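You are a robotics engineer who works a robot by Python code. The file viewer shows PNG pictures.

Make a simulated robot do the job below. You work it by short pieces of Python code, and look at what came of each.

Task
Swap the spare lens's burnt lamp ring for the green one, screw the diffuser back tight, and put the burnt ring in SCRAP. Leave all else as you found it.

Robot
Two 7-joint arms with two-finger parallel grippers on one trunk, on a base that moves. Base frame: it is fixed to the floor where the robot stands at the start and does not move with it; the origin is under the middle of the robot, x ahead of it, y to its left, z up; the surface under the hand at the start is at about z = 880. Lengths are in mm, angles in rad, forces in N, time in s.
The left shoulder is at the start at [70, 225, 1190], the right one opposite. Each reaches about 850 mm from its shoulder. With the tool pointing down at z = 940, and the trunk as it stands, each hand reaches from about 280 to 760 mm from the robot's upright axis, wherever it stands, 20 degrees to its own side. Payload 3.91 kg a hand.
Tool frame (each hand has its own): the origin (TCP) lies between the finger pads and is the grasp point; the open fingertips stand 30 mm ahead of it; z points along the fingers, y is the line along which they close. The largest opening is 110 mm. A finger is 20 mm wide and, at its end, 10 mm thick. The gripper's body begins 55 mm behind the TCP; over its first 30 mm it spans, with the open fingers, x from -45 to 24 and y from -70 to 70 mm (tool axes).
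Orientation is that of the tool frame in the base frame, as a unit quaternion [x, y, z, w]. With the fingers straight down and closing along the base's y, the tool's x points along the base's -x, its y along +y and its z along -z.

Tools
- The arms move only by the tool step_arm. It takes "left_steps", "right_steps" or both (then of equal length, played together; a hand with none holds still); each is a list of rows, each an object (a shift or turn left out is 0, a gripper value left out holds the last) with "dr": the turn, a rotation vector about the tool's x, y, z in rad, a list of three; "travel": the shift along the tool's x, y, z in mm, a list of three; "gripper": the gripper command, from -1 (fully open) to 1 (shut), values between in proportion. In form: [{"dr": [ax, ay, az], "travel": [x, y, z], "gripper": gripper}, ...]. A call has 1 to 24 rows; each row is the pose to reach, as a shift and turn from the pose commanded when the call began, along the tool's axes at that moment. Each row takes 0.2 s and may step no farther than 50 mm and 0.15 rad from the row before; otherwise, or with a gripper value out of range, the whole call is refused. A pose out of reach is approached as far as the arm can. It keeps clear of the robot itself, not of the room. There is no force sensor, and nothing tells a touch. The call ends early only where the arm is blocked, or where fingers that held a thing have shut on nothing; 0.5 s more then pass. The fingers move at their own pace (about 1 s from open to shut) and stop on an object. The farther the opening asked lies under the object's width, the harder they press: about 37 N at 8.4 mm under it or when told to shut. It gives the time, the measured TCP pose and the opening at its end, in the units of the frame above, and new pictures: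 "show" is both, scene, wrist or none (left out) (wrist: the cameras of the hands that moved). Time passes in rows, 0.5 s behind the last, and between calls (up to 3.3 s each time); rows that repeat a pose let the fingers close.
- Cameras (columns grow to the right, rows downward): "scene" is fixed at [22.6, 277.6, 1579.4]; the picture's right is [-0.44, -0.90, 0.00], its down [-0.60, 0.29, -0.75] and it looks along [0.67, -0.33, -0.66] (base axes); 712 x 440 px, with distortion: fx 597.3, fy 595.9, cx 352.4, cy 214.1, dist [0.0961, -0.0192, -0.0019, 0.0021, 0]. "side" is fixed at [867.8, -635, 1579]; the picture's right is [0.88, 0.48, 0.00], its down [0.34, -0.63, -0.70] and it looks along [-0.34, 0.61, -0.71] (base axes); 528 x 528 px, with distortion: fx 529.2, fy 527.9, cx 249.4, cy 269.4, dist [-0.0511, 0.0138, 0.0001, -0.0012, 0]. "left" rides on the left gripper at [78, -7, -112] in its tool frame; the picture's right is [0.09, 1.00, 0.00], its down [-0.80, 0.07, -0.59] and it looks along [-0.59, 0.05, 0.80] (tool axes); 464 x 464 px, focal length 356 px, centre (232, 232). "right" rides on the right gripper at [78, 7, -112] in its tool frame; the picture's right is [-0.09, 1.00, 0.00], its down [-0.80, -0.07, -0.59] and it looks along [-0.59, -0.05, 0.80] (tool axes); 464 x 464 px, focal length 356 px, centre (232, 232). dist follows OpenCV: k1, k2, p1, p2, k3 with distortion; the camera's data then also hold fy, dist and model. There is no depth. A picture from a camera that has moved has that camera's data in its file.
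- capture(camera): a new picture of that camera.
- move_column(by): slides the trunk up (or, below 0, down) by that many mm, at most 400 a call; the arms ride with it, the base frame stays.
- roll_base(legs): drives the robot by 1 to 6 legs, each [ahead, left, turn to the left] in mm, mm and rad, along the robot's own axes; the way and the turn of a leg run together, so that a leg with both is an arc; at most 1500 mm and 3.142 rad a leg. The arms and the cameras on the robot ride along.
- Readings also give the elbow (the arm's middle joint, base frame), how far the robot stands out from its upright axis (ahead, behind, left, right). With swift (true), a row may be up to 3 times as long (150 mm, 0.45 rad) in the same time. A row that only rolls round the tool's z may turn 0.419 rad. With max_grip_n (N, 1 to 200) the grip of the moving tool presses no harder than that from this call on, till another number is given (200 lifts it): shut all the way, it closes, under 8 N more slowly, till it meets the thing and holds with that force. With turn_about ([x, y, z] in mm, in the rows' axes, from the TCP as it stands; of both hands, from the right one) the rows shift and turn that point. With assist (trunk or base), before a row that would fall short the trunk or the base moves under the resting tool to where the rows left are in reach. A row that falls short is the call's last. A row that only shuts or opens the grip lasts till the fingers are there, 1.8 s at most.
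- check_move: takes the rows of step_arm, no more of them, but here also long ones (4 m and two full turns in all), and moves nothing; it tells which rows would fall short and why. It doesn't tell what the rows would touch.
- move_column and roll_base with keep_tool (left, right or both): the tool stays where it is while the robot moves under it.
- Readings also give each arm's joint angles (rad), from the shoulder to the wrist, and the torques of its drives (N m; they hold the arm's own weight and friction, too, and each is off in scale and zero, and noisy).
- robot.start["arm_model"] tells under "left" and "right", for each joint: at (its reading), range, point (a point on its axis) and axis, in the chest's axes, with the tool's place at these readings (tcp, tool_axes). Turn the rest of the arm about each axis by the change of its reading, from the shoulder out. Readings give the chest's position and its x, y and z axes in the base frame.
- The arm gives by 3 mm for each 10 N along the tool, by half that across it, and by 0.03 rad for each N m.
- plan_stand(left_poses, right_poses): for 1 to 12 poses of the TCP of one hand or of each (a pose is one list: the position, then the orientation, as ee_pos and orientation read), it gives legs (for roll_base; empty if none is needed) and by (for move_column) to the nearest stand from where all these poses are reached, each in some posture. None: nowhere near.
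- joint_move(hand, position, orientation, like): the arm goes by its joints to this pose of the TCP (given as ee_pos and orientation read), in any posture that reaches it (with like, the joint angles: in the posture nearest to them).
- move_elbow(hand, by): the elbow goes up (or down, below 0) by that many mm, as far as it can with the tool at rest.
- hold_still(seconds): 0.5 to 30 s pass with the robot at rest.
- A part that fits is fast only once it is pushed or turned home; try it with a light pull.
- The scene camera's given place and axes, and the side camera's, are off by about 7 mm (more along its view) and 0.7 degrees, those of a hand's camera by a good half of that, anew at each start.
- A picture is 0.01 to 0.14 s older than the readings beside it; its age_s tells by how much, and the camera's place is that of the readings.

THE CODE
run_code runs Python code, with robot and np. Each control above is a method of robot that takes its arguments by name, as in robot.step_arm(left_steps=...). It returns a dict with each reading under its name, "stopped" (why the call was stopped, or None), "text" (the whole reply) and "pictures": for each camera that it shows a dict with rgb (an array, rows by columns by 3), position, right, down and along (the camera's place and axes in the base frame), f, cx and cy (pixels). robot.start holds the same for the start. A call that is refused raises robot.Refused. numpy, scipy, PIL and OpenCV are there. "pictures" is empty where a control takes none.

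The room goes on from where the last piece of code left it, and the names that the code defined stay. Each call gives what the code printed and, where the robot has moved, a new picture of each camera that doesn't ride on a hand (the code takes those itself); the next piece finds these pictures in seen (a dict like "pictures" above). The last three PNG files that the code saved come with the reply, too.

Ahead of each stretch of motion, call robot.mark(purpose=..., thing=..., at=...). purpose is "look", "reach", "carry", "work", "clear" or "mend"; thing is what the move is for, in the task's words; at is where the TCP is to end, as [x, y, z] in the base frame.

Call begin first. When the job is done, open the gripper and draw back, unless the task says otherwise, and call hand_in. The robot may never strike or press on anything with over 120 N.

Request:
begin()

```text
The code runs in /workdir/runs/start0.
clock: 0.0
left_ee_pos: [494.2, 245.0, 1115.7]
left_orientation: [0.0, 1.0, 0.001, 0.0]
left_opening: 110.0
left_joint angles: [2.471, 0.646, -2.251, 1.663, -1.463, 0.667, 2.381]
left_joint torques: [14.77, -3.54, 6.9, -4.13, -0.11, 0.0, -0.03]
left_elbow: [235.6, 388.9, 1377.1]
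right_ee_pos: [543.4, -187.7, 1177.5]
right_orientation: [0.0, 1.0, 0.0, 0.0]
right_opening: 109.8
right_joint angles: [2.494, 0.283, -2.37, 1.297, -1.461, 0.946, 2.267]
right_joint torques: [13.33, -0.93, 4.56, -4.61, -0.17, 0.18, 0.01]
right_elbow: [256.8, -293.6, 1415.6]
trunk travel left (down, up): [-685.0, 255.0]
robot x, y, heading: [1.9, 2.2, 0.001]
stands out: [596.0, 265.0, 475.0, 374.0]
chest position: [4.2, 0.6, 1189.0]
chest axes: [[1.0, 0.0, -0.0043], [0.0, 1.0, -0.0005], [0.0043, 0.0005, 1.0]]
at 0 s; pictures: scene, side
```

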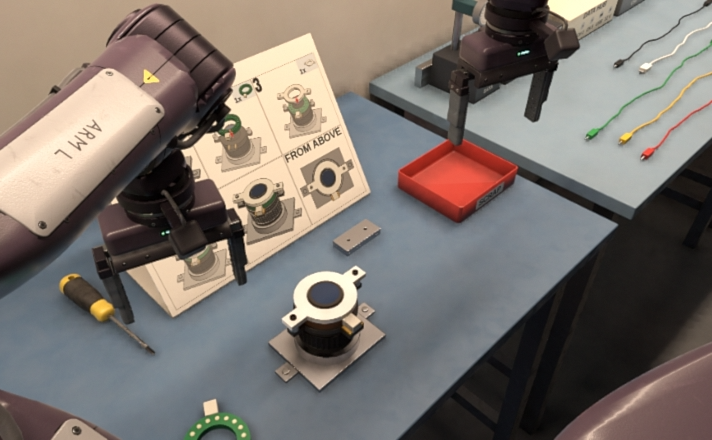

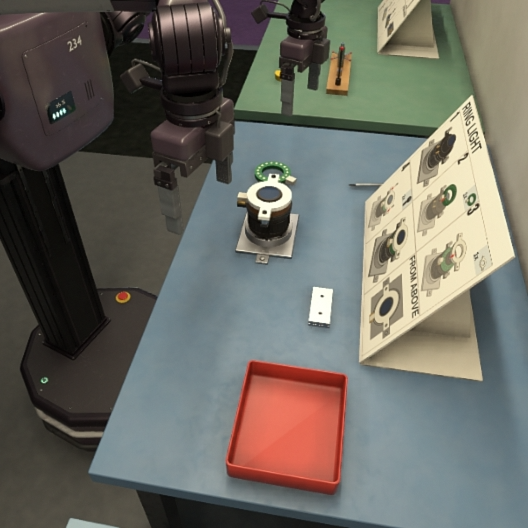

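```python
from PIL import Image
import cv2
print(robot.start.keys())
print(robot.start['arm_model'])
P={}
for c in ['scene','side','left','right']:
    r=robot.capture(camera=c)
    P[c]=r['pictures'][c]
    print(c,{k:v for k,v in P[c].items() if k!='rgb'})
def save(img,name,box=None,s=1):
    im=Image.fromarray(np.asarray(img).astype(np.uint8))
    if box: im=im.crop(box)
    im=im.resize((int(im.width*s),int(im.height*s)),Image.LANCZOS)
    im.save(name)
save(P['left']['rgb'],'l.png',s=2)
save(P['right']['rgb'],'r.png',s=2)
save(P['scene']['rgb'],'s.png',(120,20,420,440),3)
```

```text
dict_keys(['stopped', 'text', 'clock', 'left_ee_pos', 'left_orientation', 'left_opening', 'left_joint angles', 'left_joint torques', 'left_elbow', 'right_ee_pos', 'right_orientation', 'right_opening', 'right_joint angles', 'right_joint torques', 'right_elbow', 'trunk travel left (down, up)', 'robot x, y, heading', 'stands out', 'chest position', 'chest axes', 'pictures', 'arm_model'])
{'left': {'at': [2.47121, 0.64647, -2.25113, 1.664, -1.46311, 0.66689, 2.38028], 'range': [[-1.15192, 2.96706], [-0.40143, 2.56563], [-2.56563, 2.56563], [0.03491, 2.51327], [-1.46608, 1.46608], [-2.00713, 2.00713], [-3.00197, 3.00197]], 'point': [[64.9, 154.5, 0.5], [64.9, 224.5, 0.6], [109.2, 278.6, 57.1], [228.5, 392.7, 188.5], [449.1, 211.4, 178.5], [483.2, 243.5, 119.8], [483.6, 243.5, 64.8]], 'axis': [[0.0, -1.0, -0.0005], [-0.7863, -0.0003, 0.6179], [-0.4932, -0.6021, -0.6279], [0.3772, 0.5024, -0.778], [-0.5641, -0.5417, -0.6233], [-0.6897, 0.724, -0.005], [-0.0078, -0.0005, 1.0]], 'slides': [False, False, False, False, False, False, False], 'tcp': [484.7, 243.6, -70.2], 'tool_axes': [[-1.0, 0.0002, -0.0078], [0.0002, 1.0, 0.0005], [0.0078, 0.0005, -1.0]]}, 'right': {'at': [2.49425, 0.28187, -2.37068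, 1.29748, -1.46154, 0.94649, 2.26648], 'range': [[-1.15192, 2.96706], [-0.40143, 2.56563], [-2.56563, 2.56563], [0.03491, 2.51327], [-1.46608, 1.46608], [-2.00713, 2.00713], [-3.00197, 3.00197]], 'point': [[64.9, -155.5, 0.4], [64.9, -225.5, 0.4], [116.7, -250.6, 69.5], [251.4, -295.7, 225.5], [492.5, -142.4, 225.5], [531.9, -189.1, 182.0], [532.3, -189.1, 127.0]], 'axis': [[0.0, -1.0, -0.0005], [0.8003, 0.0003, -0.5996], [0.5759, -0.2786, 0.7686], [-0.438, 0.6887, 0.5778], [0.3683, -0.4489, 0.8142], [0.7674, 0.6411, 0.0064], [0.008, 0.0004, -1.0]], 'slides': [False, False, False, False, False, False, False], 'tcp': [533.4, -189.0, -8.0], 'tool_axes': [[-1.0, -0.0003, -0.008], [-0.0003, 1.0, 0.0004], [0.008, 0.0004, -1.0]]}}
scene {'position': array([  22.6,  277.6, 1579.4]), 'right': array([-0.4365, -0.8997,  0.    ]), 'down': array([-0.5962,  0.2893, -0.7489]), 'along': array([ 0.6738, -0.3269, -0.6627]), 'f': 597.3, 'cx': 352.4, 'cy': 214.1, 'fy': 595.9, 'dist': array([ 0.0961, -0.0192, -0.0019,  0.0021,  0.    ]), 'model': 'radial', 'age_s': 0.115}
side {'position': array([ 867.8, -635. , 1579. ]), 'right': array([0.878 , 0.4786, 0.    ]), 'down': array([ 0.3418, -0.627 , -0.7   ]), 'along': array([-0.335 ,  0.6146, -0.7141]), 'f': 529.2, 'cx': 249.4, 'cy': 269.4, 'fy': 527.9, 'dist': array([-0.0511,  0.0138,  0.0001, -0.0012,  0.    ]), 'model': 'radial', 'age_s': 0.096}
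left {'position': array([ 416.7,  235.7, 1226.5]), 'right': array([-8.710e-02,  9.962e-01, -7.000e-04]), 'down': array([0.8016, 0.0705, 0.5936]), 'along': array([ 0.5914,  0.0512, -0.8047]), 'f': 356.0, 'cx': 232.0, 'cy': 232.0, 'age_s': 0.043}
right {'position': array([ 464.8, -181.9, 1290. ]), 'right': array([8.830e-02, 9.961e-01, 1.000e-04]), 'down': array([ 0.8013, -0.0711,  0.594 ]), 'along': array([ 0.5916, -0.0524, -0.8045]), 'f': 356.0, 'cx': 232.0, 'cy': 232.0, 'age_s': 0.041}
at 0 s; pictures: l.png, r.png, s.png
```

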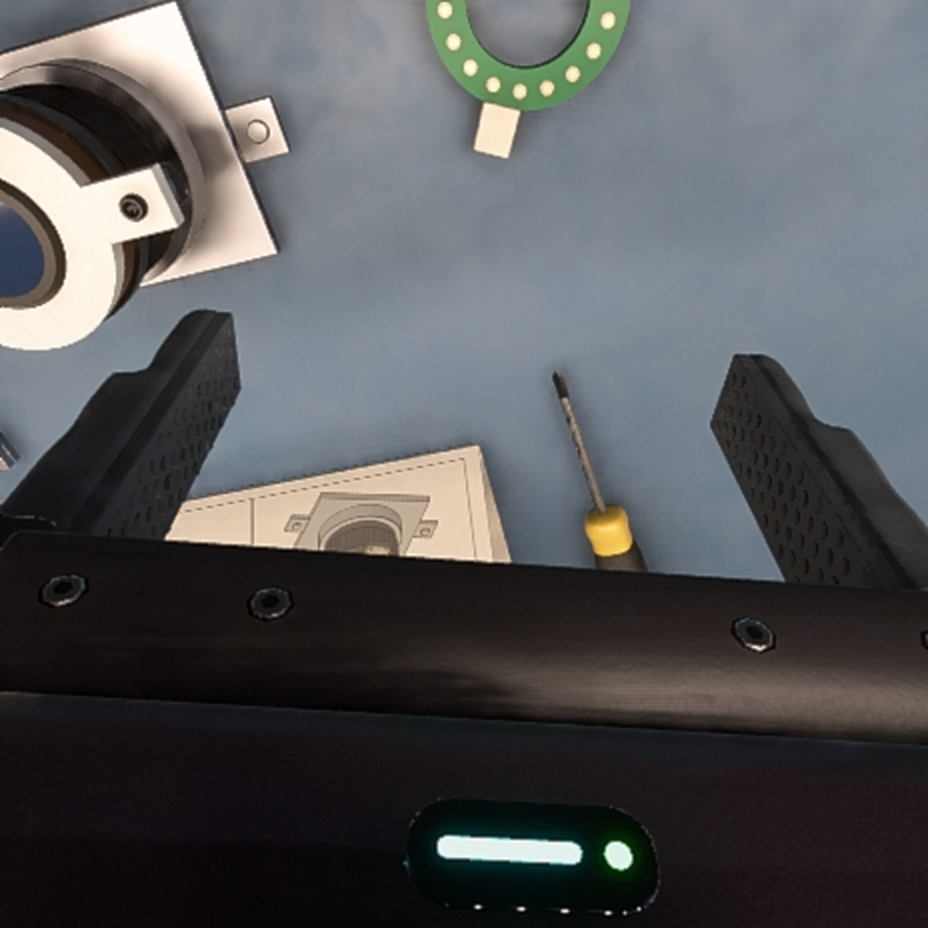

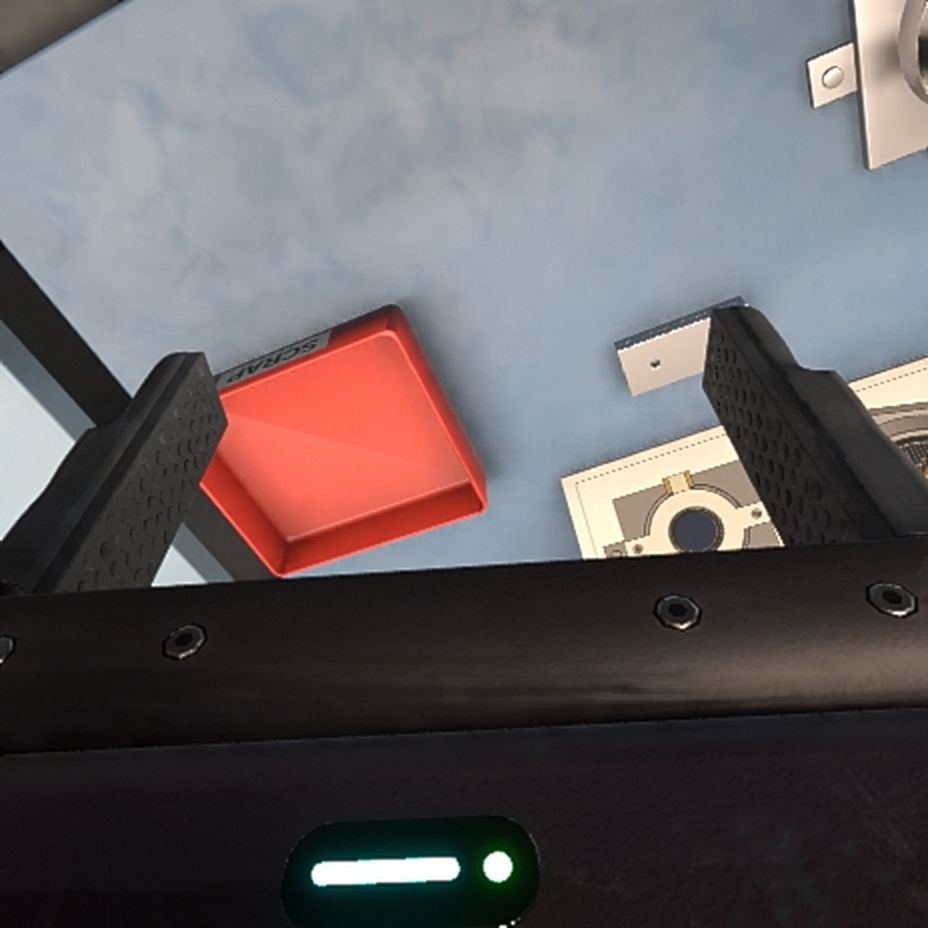

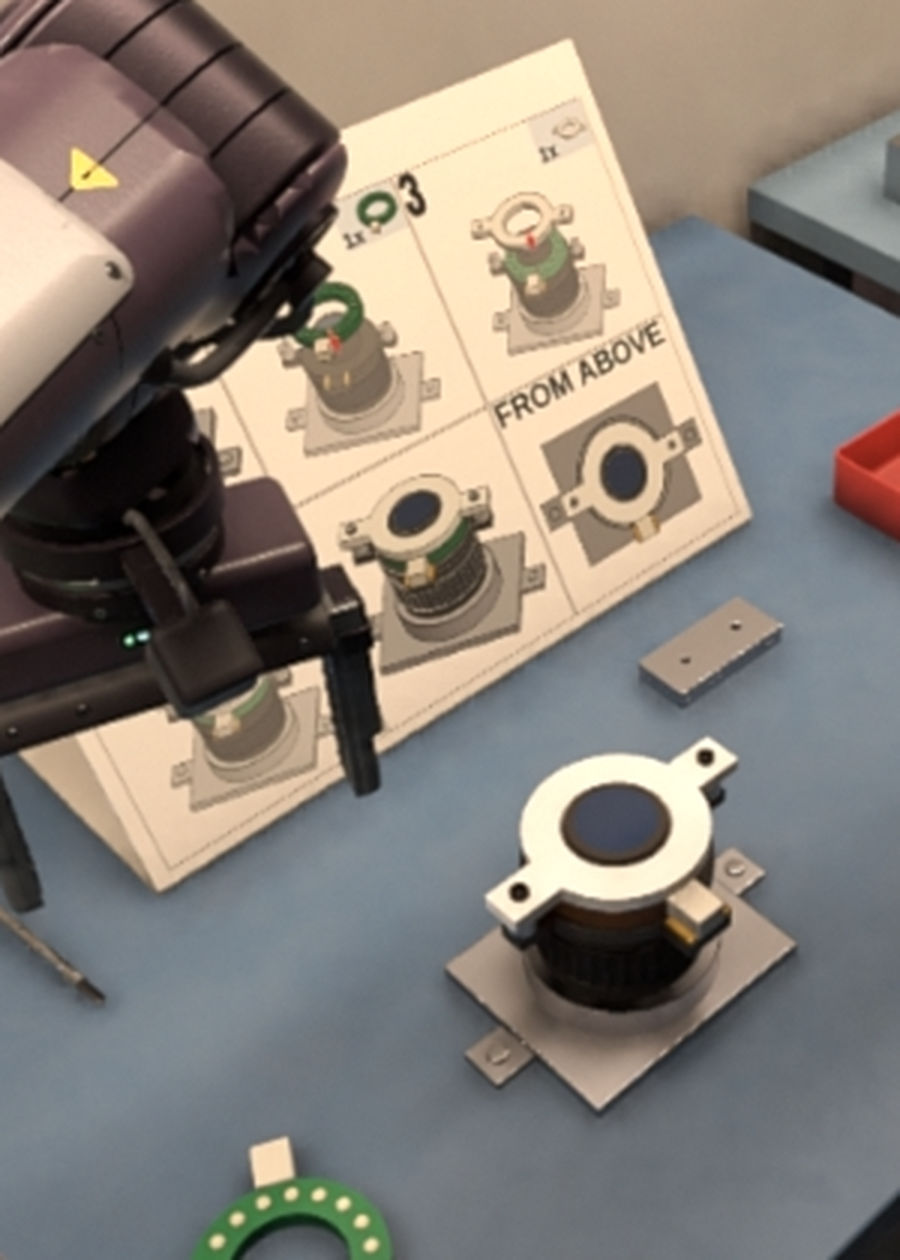

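```python
def avg(c,n=8):
    a=[robot.capture(camera=c)['pictures'][c] for i in range(n)]
    p=dict(a[0]); p['rgb']=np.mean([x['rgb'].astype(float) for x in a],0); return p
for c in ['scene','side','left','right']:
    P[c]=avg(c)
P0=dict(P)
src=np.float32([[473,96],[515,259],[360,361],[366,195]])
dst=np.float32([[0,0],[1200,0],[1200,900],[0,900]])
H=cv2.getPerspectiveTransform(src,dst)
save(cv2.warpPerspective(P['side']['rgb'].astype(np.uint8),H,(1200,900),flags=cv2.INTER_CUBIC),'card.png')
save(P['side']['rgb'],'a.png',(215,145,395,345),6)
save(P['scene']['rgb'],'b.png',(260,255,395,400),8)
print(robot.capture(camera='left')['clock'] if 'clock' in robot.capture(camera='left') else None)
```

```text
None
at 0 s; pictures: card.png, a.png, b.png
```

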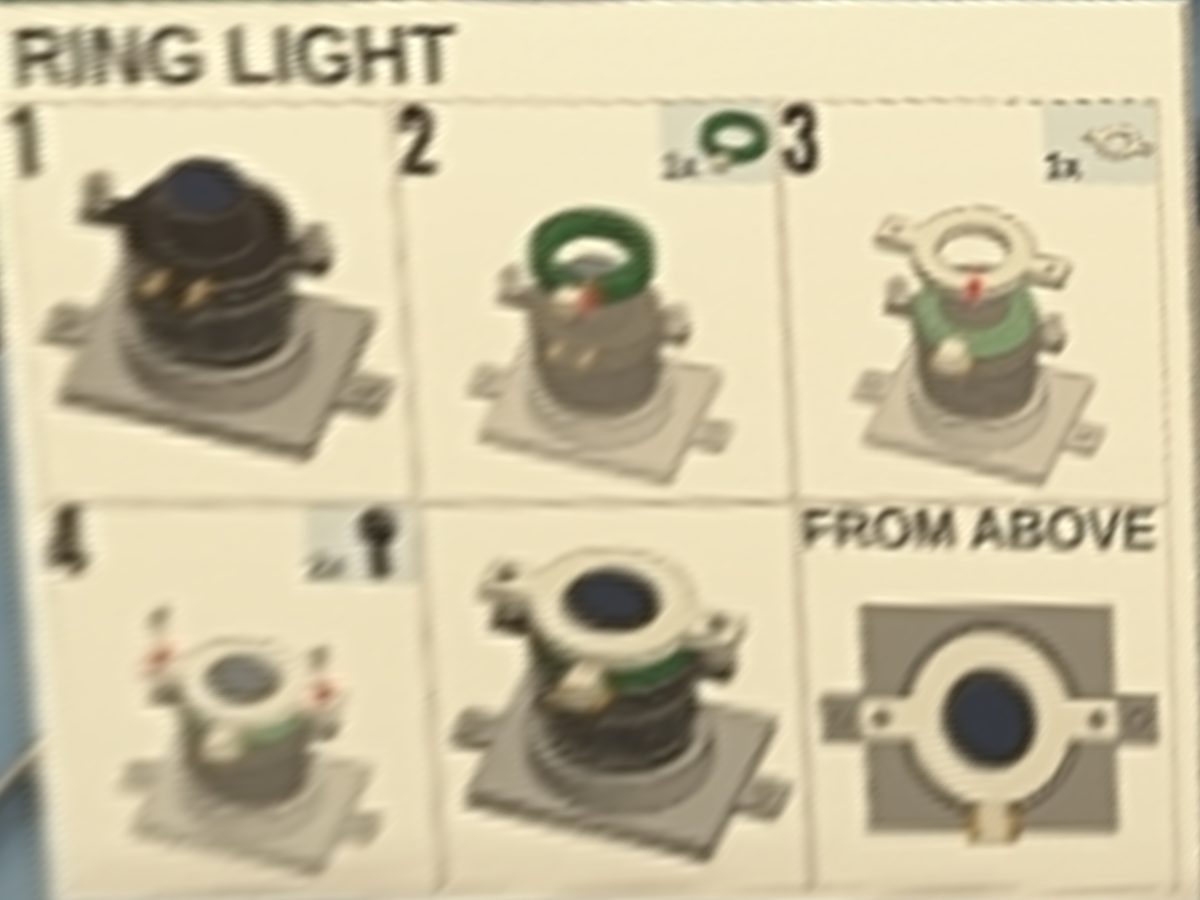

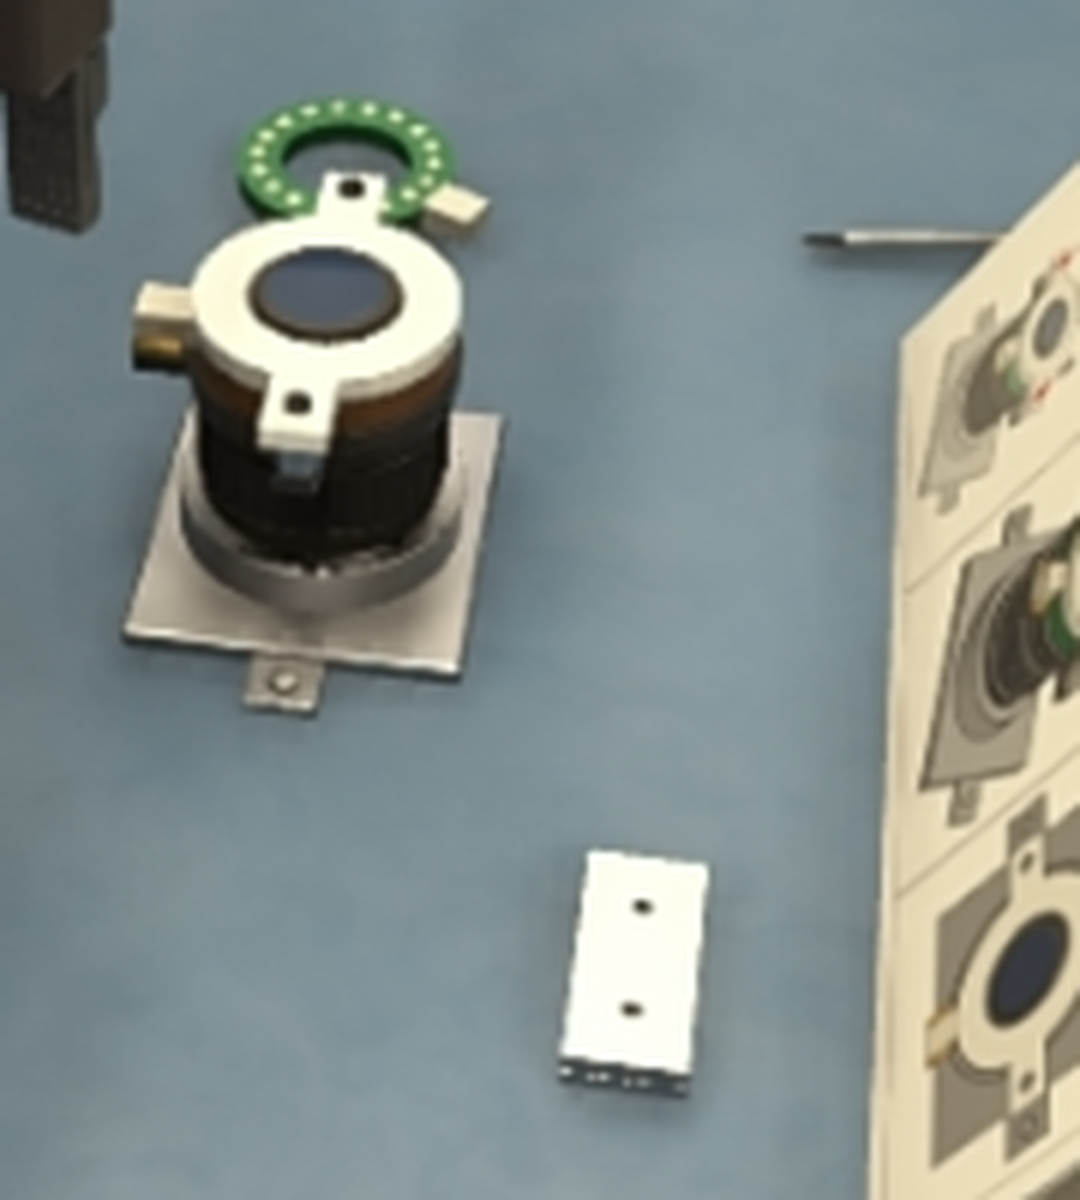

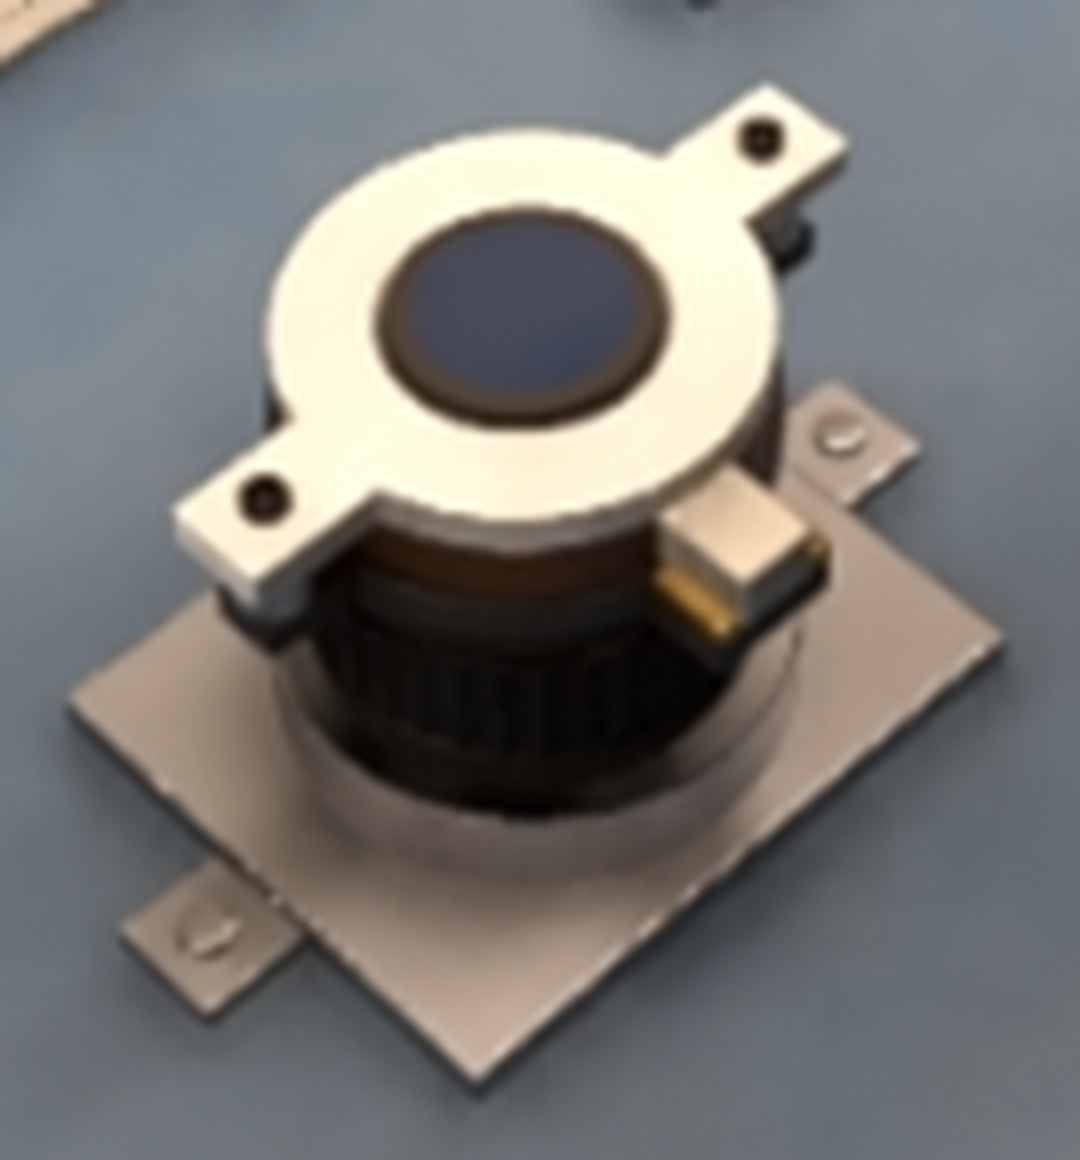

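```python
save(P['left']['rgb'],'a.png',(0,0,160,180),7)
save(P['left']['rgb'],'b.png',(255,175,345,295),9)
save(P['scene']['rgb'],'c.png',(45,260,175,370),8)
```

```text
at 0 s; pictures: a.png, b.png, c.png
```

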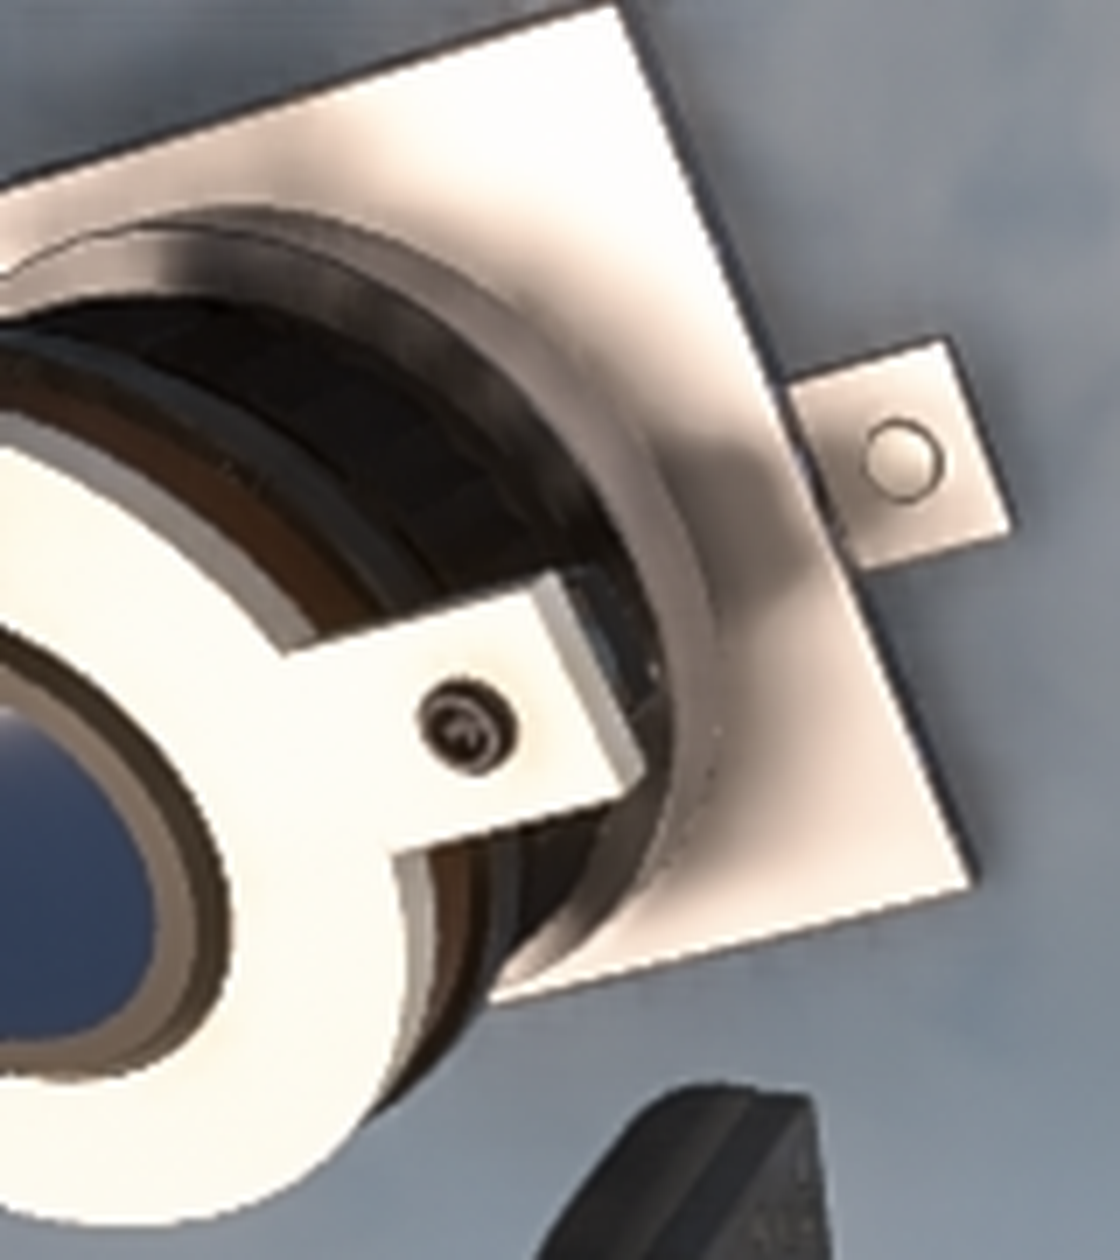

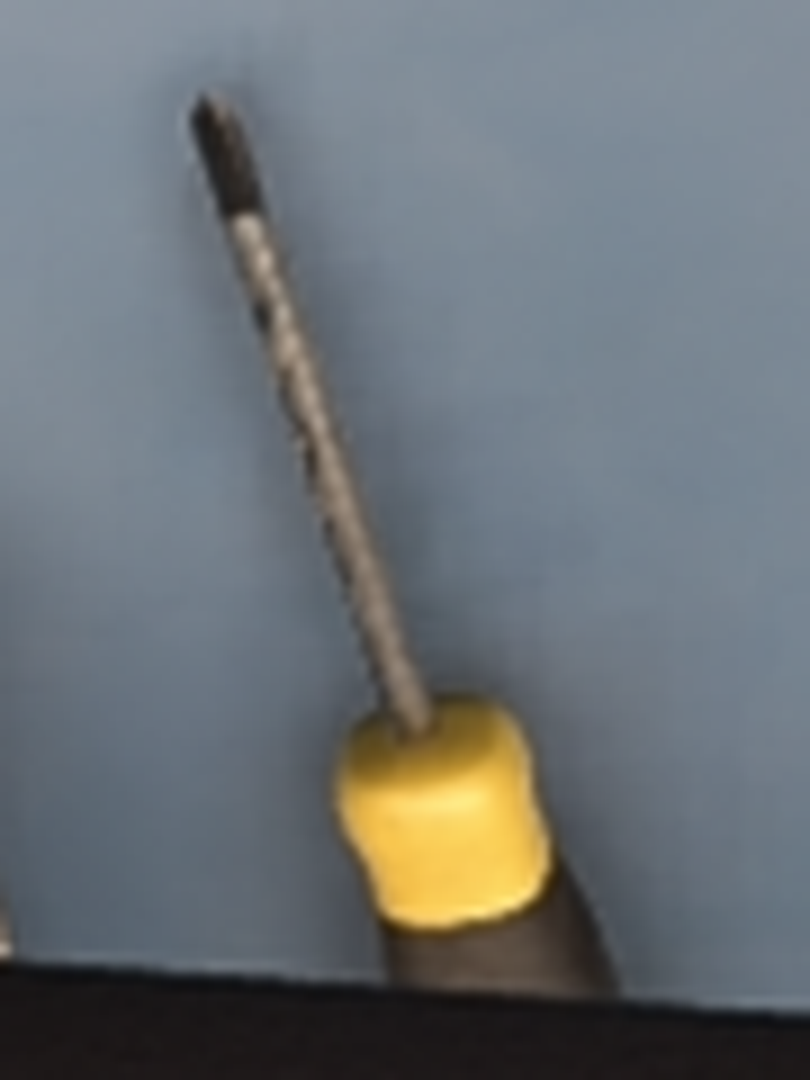

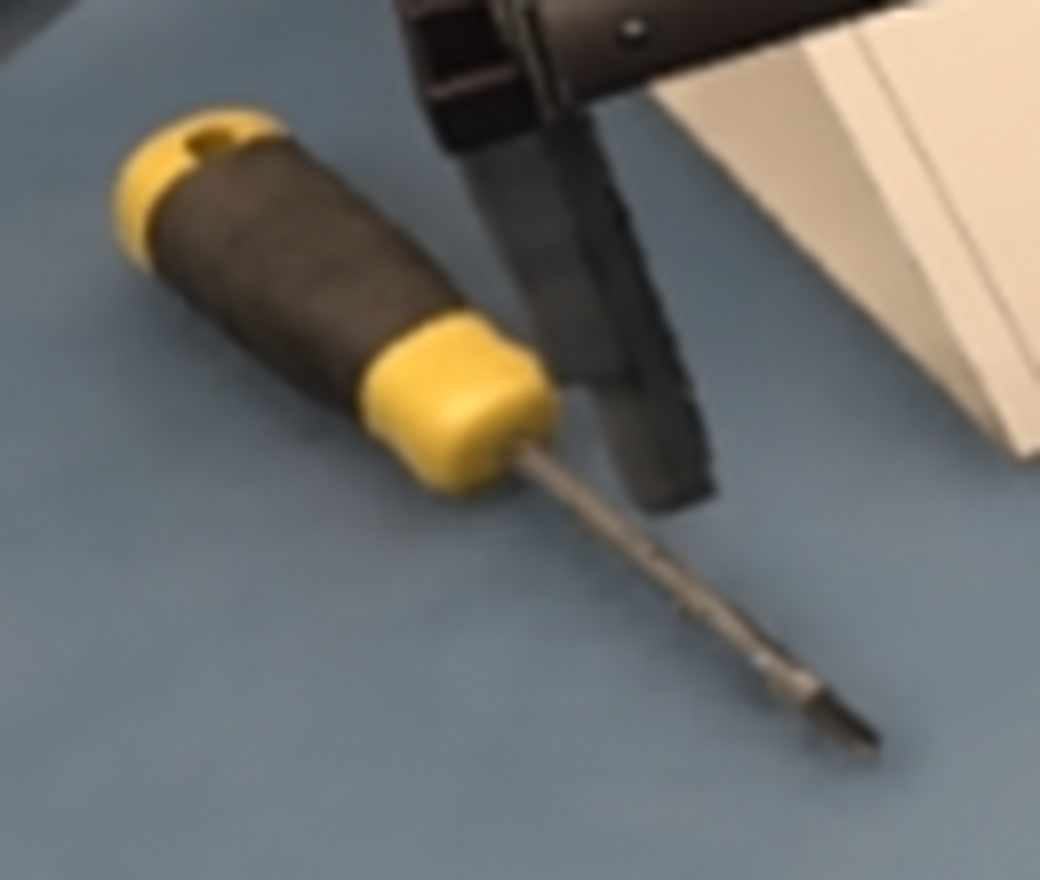

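```python
from scipy.spatial.transform import Rotation as Rot
from scipy.optimize import least_squares
np.set_printoptions(precision=2,suppress=True,linewidth=150)
def camR(p):
    R=np.array([p['right'],p['down'],p['along']],float).T
    u,s,vt=np.linalg.svd(R); return u@vt
def proj(p,X,d=None):
    X=np.atleast_2d(np.array(X,float)); R=camR(p); c=np.array(p['position'],float)
    if d is not None:
        c=c+R@d[:3]; R=R@Rot.from_rotvec(d[3:6]).as_matrix()
    Y=(X-c)@R; x=Y[:,0]/Y[:,2]; y=Y[:,1]/Y[:,2]
    if 'dist' in p:
        k1,k2,p1,p2,k3=p['dist']; r2=x*x+y*y; f=1+k1*r2+k2*r2**2+k3*r2**3
        x,y=x*f+2*p1*x*y+p2*(r2+2*x*x), y*f+p1*(r2+2*y*y)+2*p2*x*y
    return np.stack([p['cx']+p['f']*x,p['cy']+p.get('fy',p['f'])*y],1).squeeze()
def ray(p,uv,d=None):
    R=camR(p); c=np.array(p['position'],float)
    if d is not None:
        c=c+R@d[:3]; R=R@Rot.from_rotvec(d[3:6]).as_matrix()
    K=np.array([[p['f'],0,p['cx']],[0,p.get('fy',p['f']),p['cy']],[0,0,1]])
    xy=cv2.undistortPoints(np.array([[uv]],float),K,np.array(p.get('dist',np.zeros(5)),float))[0,0]
    v=R@np.array([xy[0],xy[1],1]); return c,v/np.linalg.norm(v)
def onz(p,uv,z,d=None):
    c,v=ray(p,uv,d); return c+v*(z-c[2])/v[2]
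def tri(rays):
    A=np.zeros((3,3));b=np.zeros(3)
    for c,v in rays:
        M=np.eye(3)-np.outer(v,v);A+=M;b+=M@c
    X=np.linalg.solve(A,b); return X,[float(np.linalg.norm(np.cross(X-c,v))) for c,v in rays]
save(P['right']['rgb'],'a.png',(270,0,464,260),5)
save(P['scene']['rgb'],'b.png',(320,130,530,270),6)
save(P['scene']['rgb'],'c.png',(170,385,270,440),10)
```

```text
at 0 s; pictures: a.png, b.png, c.png
```

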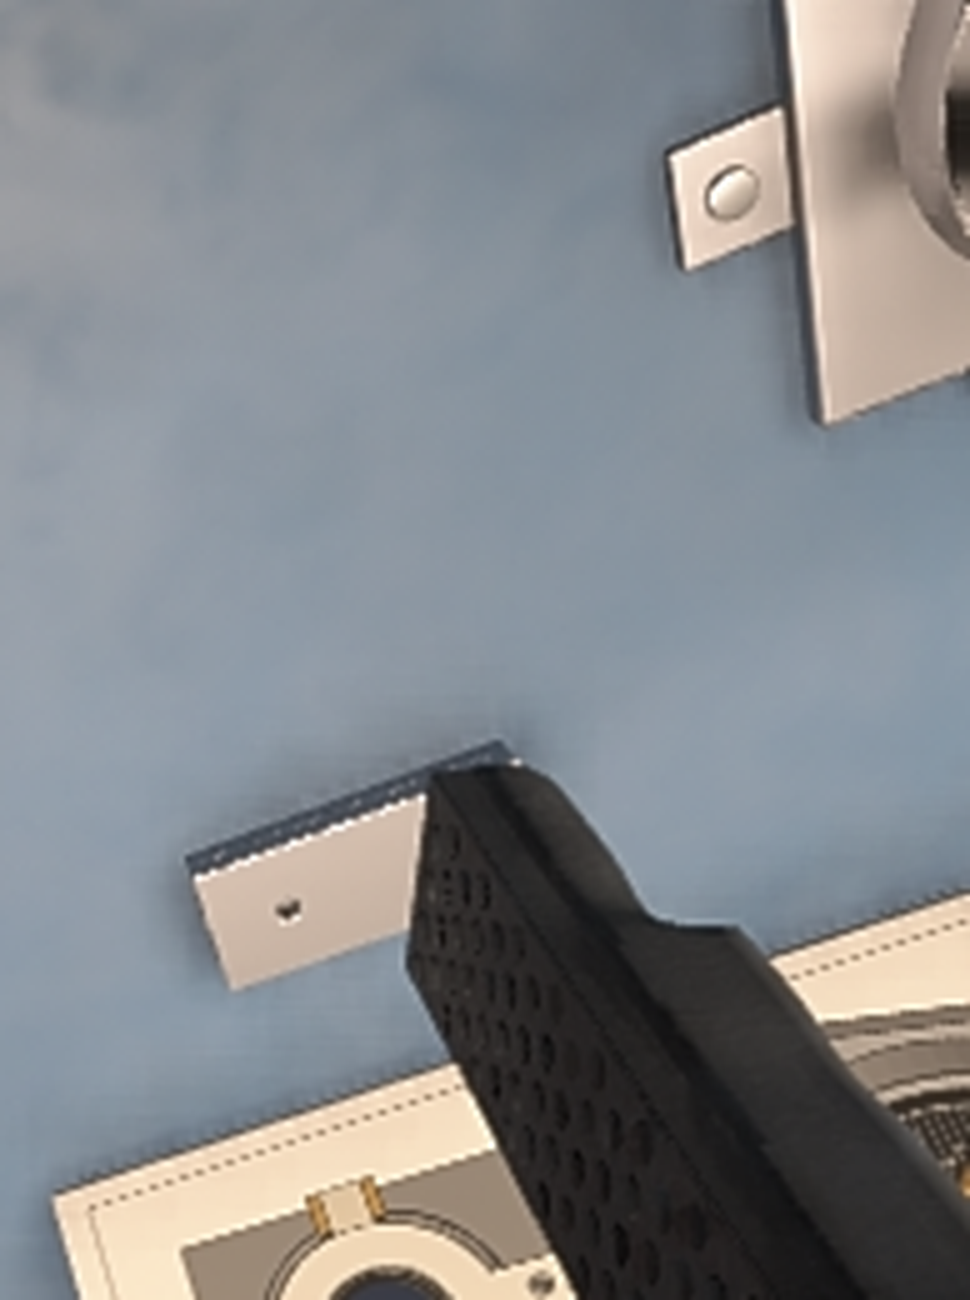

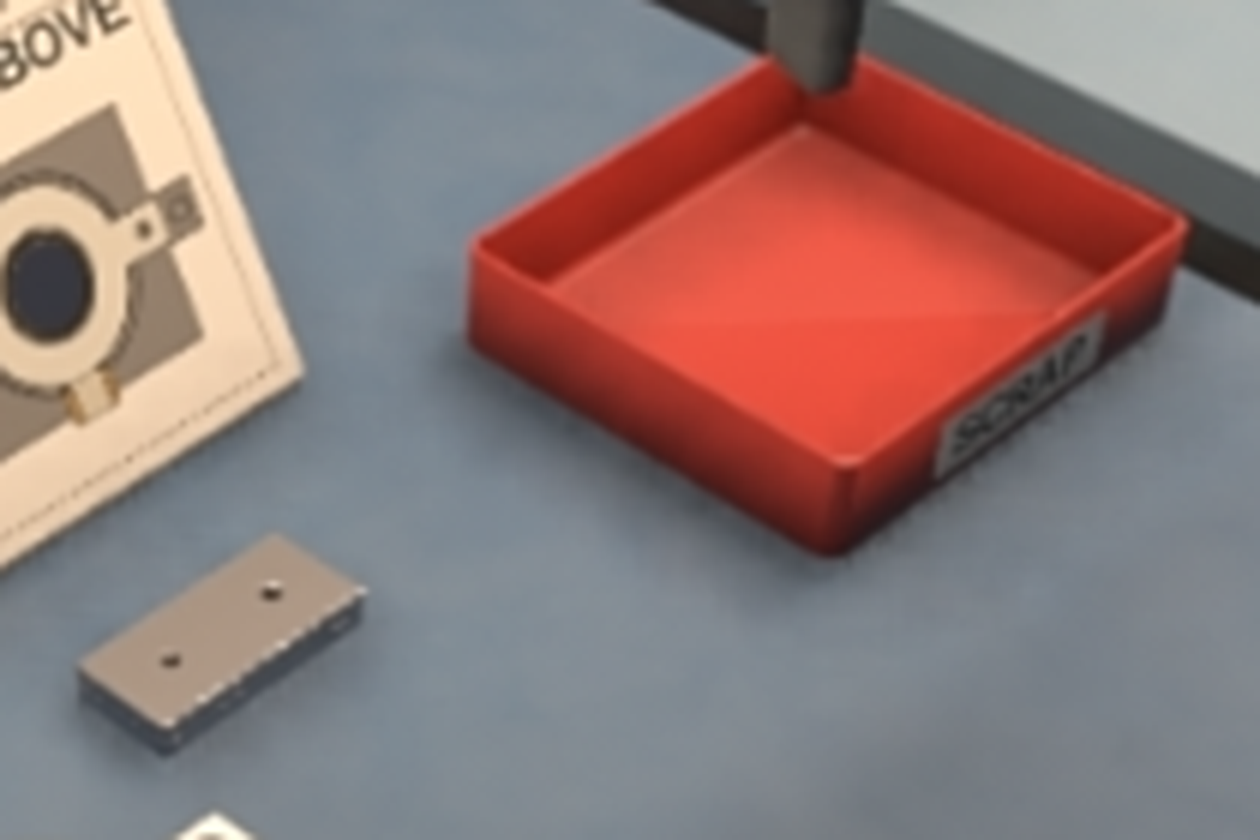

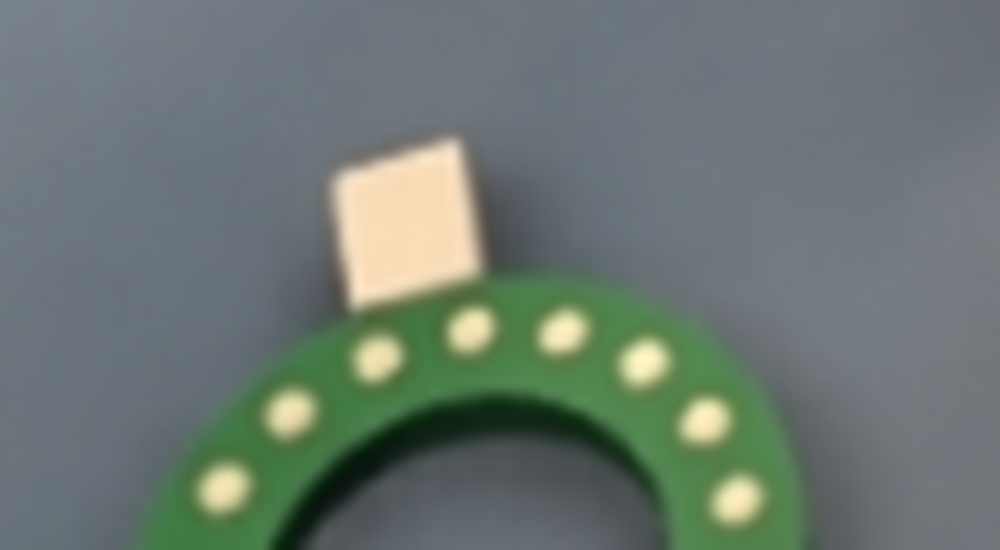

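```python
save(P['left']['rgb'],'a.png',(200,0,330,90),9)
save(P['side']['rgb'],'b.png',(210,340,400,510),6)
save(P['side']['rgb'],'c.png',(230,150,310,230),14)
```

```text
at 0 s; pictures: a.png, b.png, c.png
```

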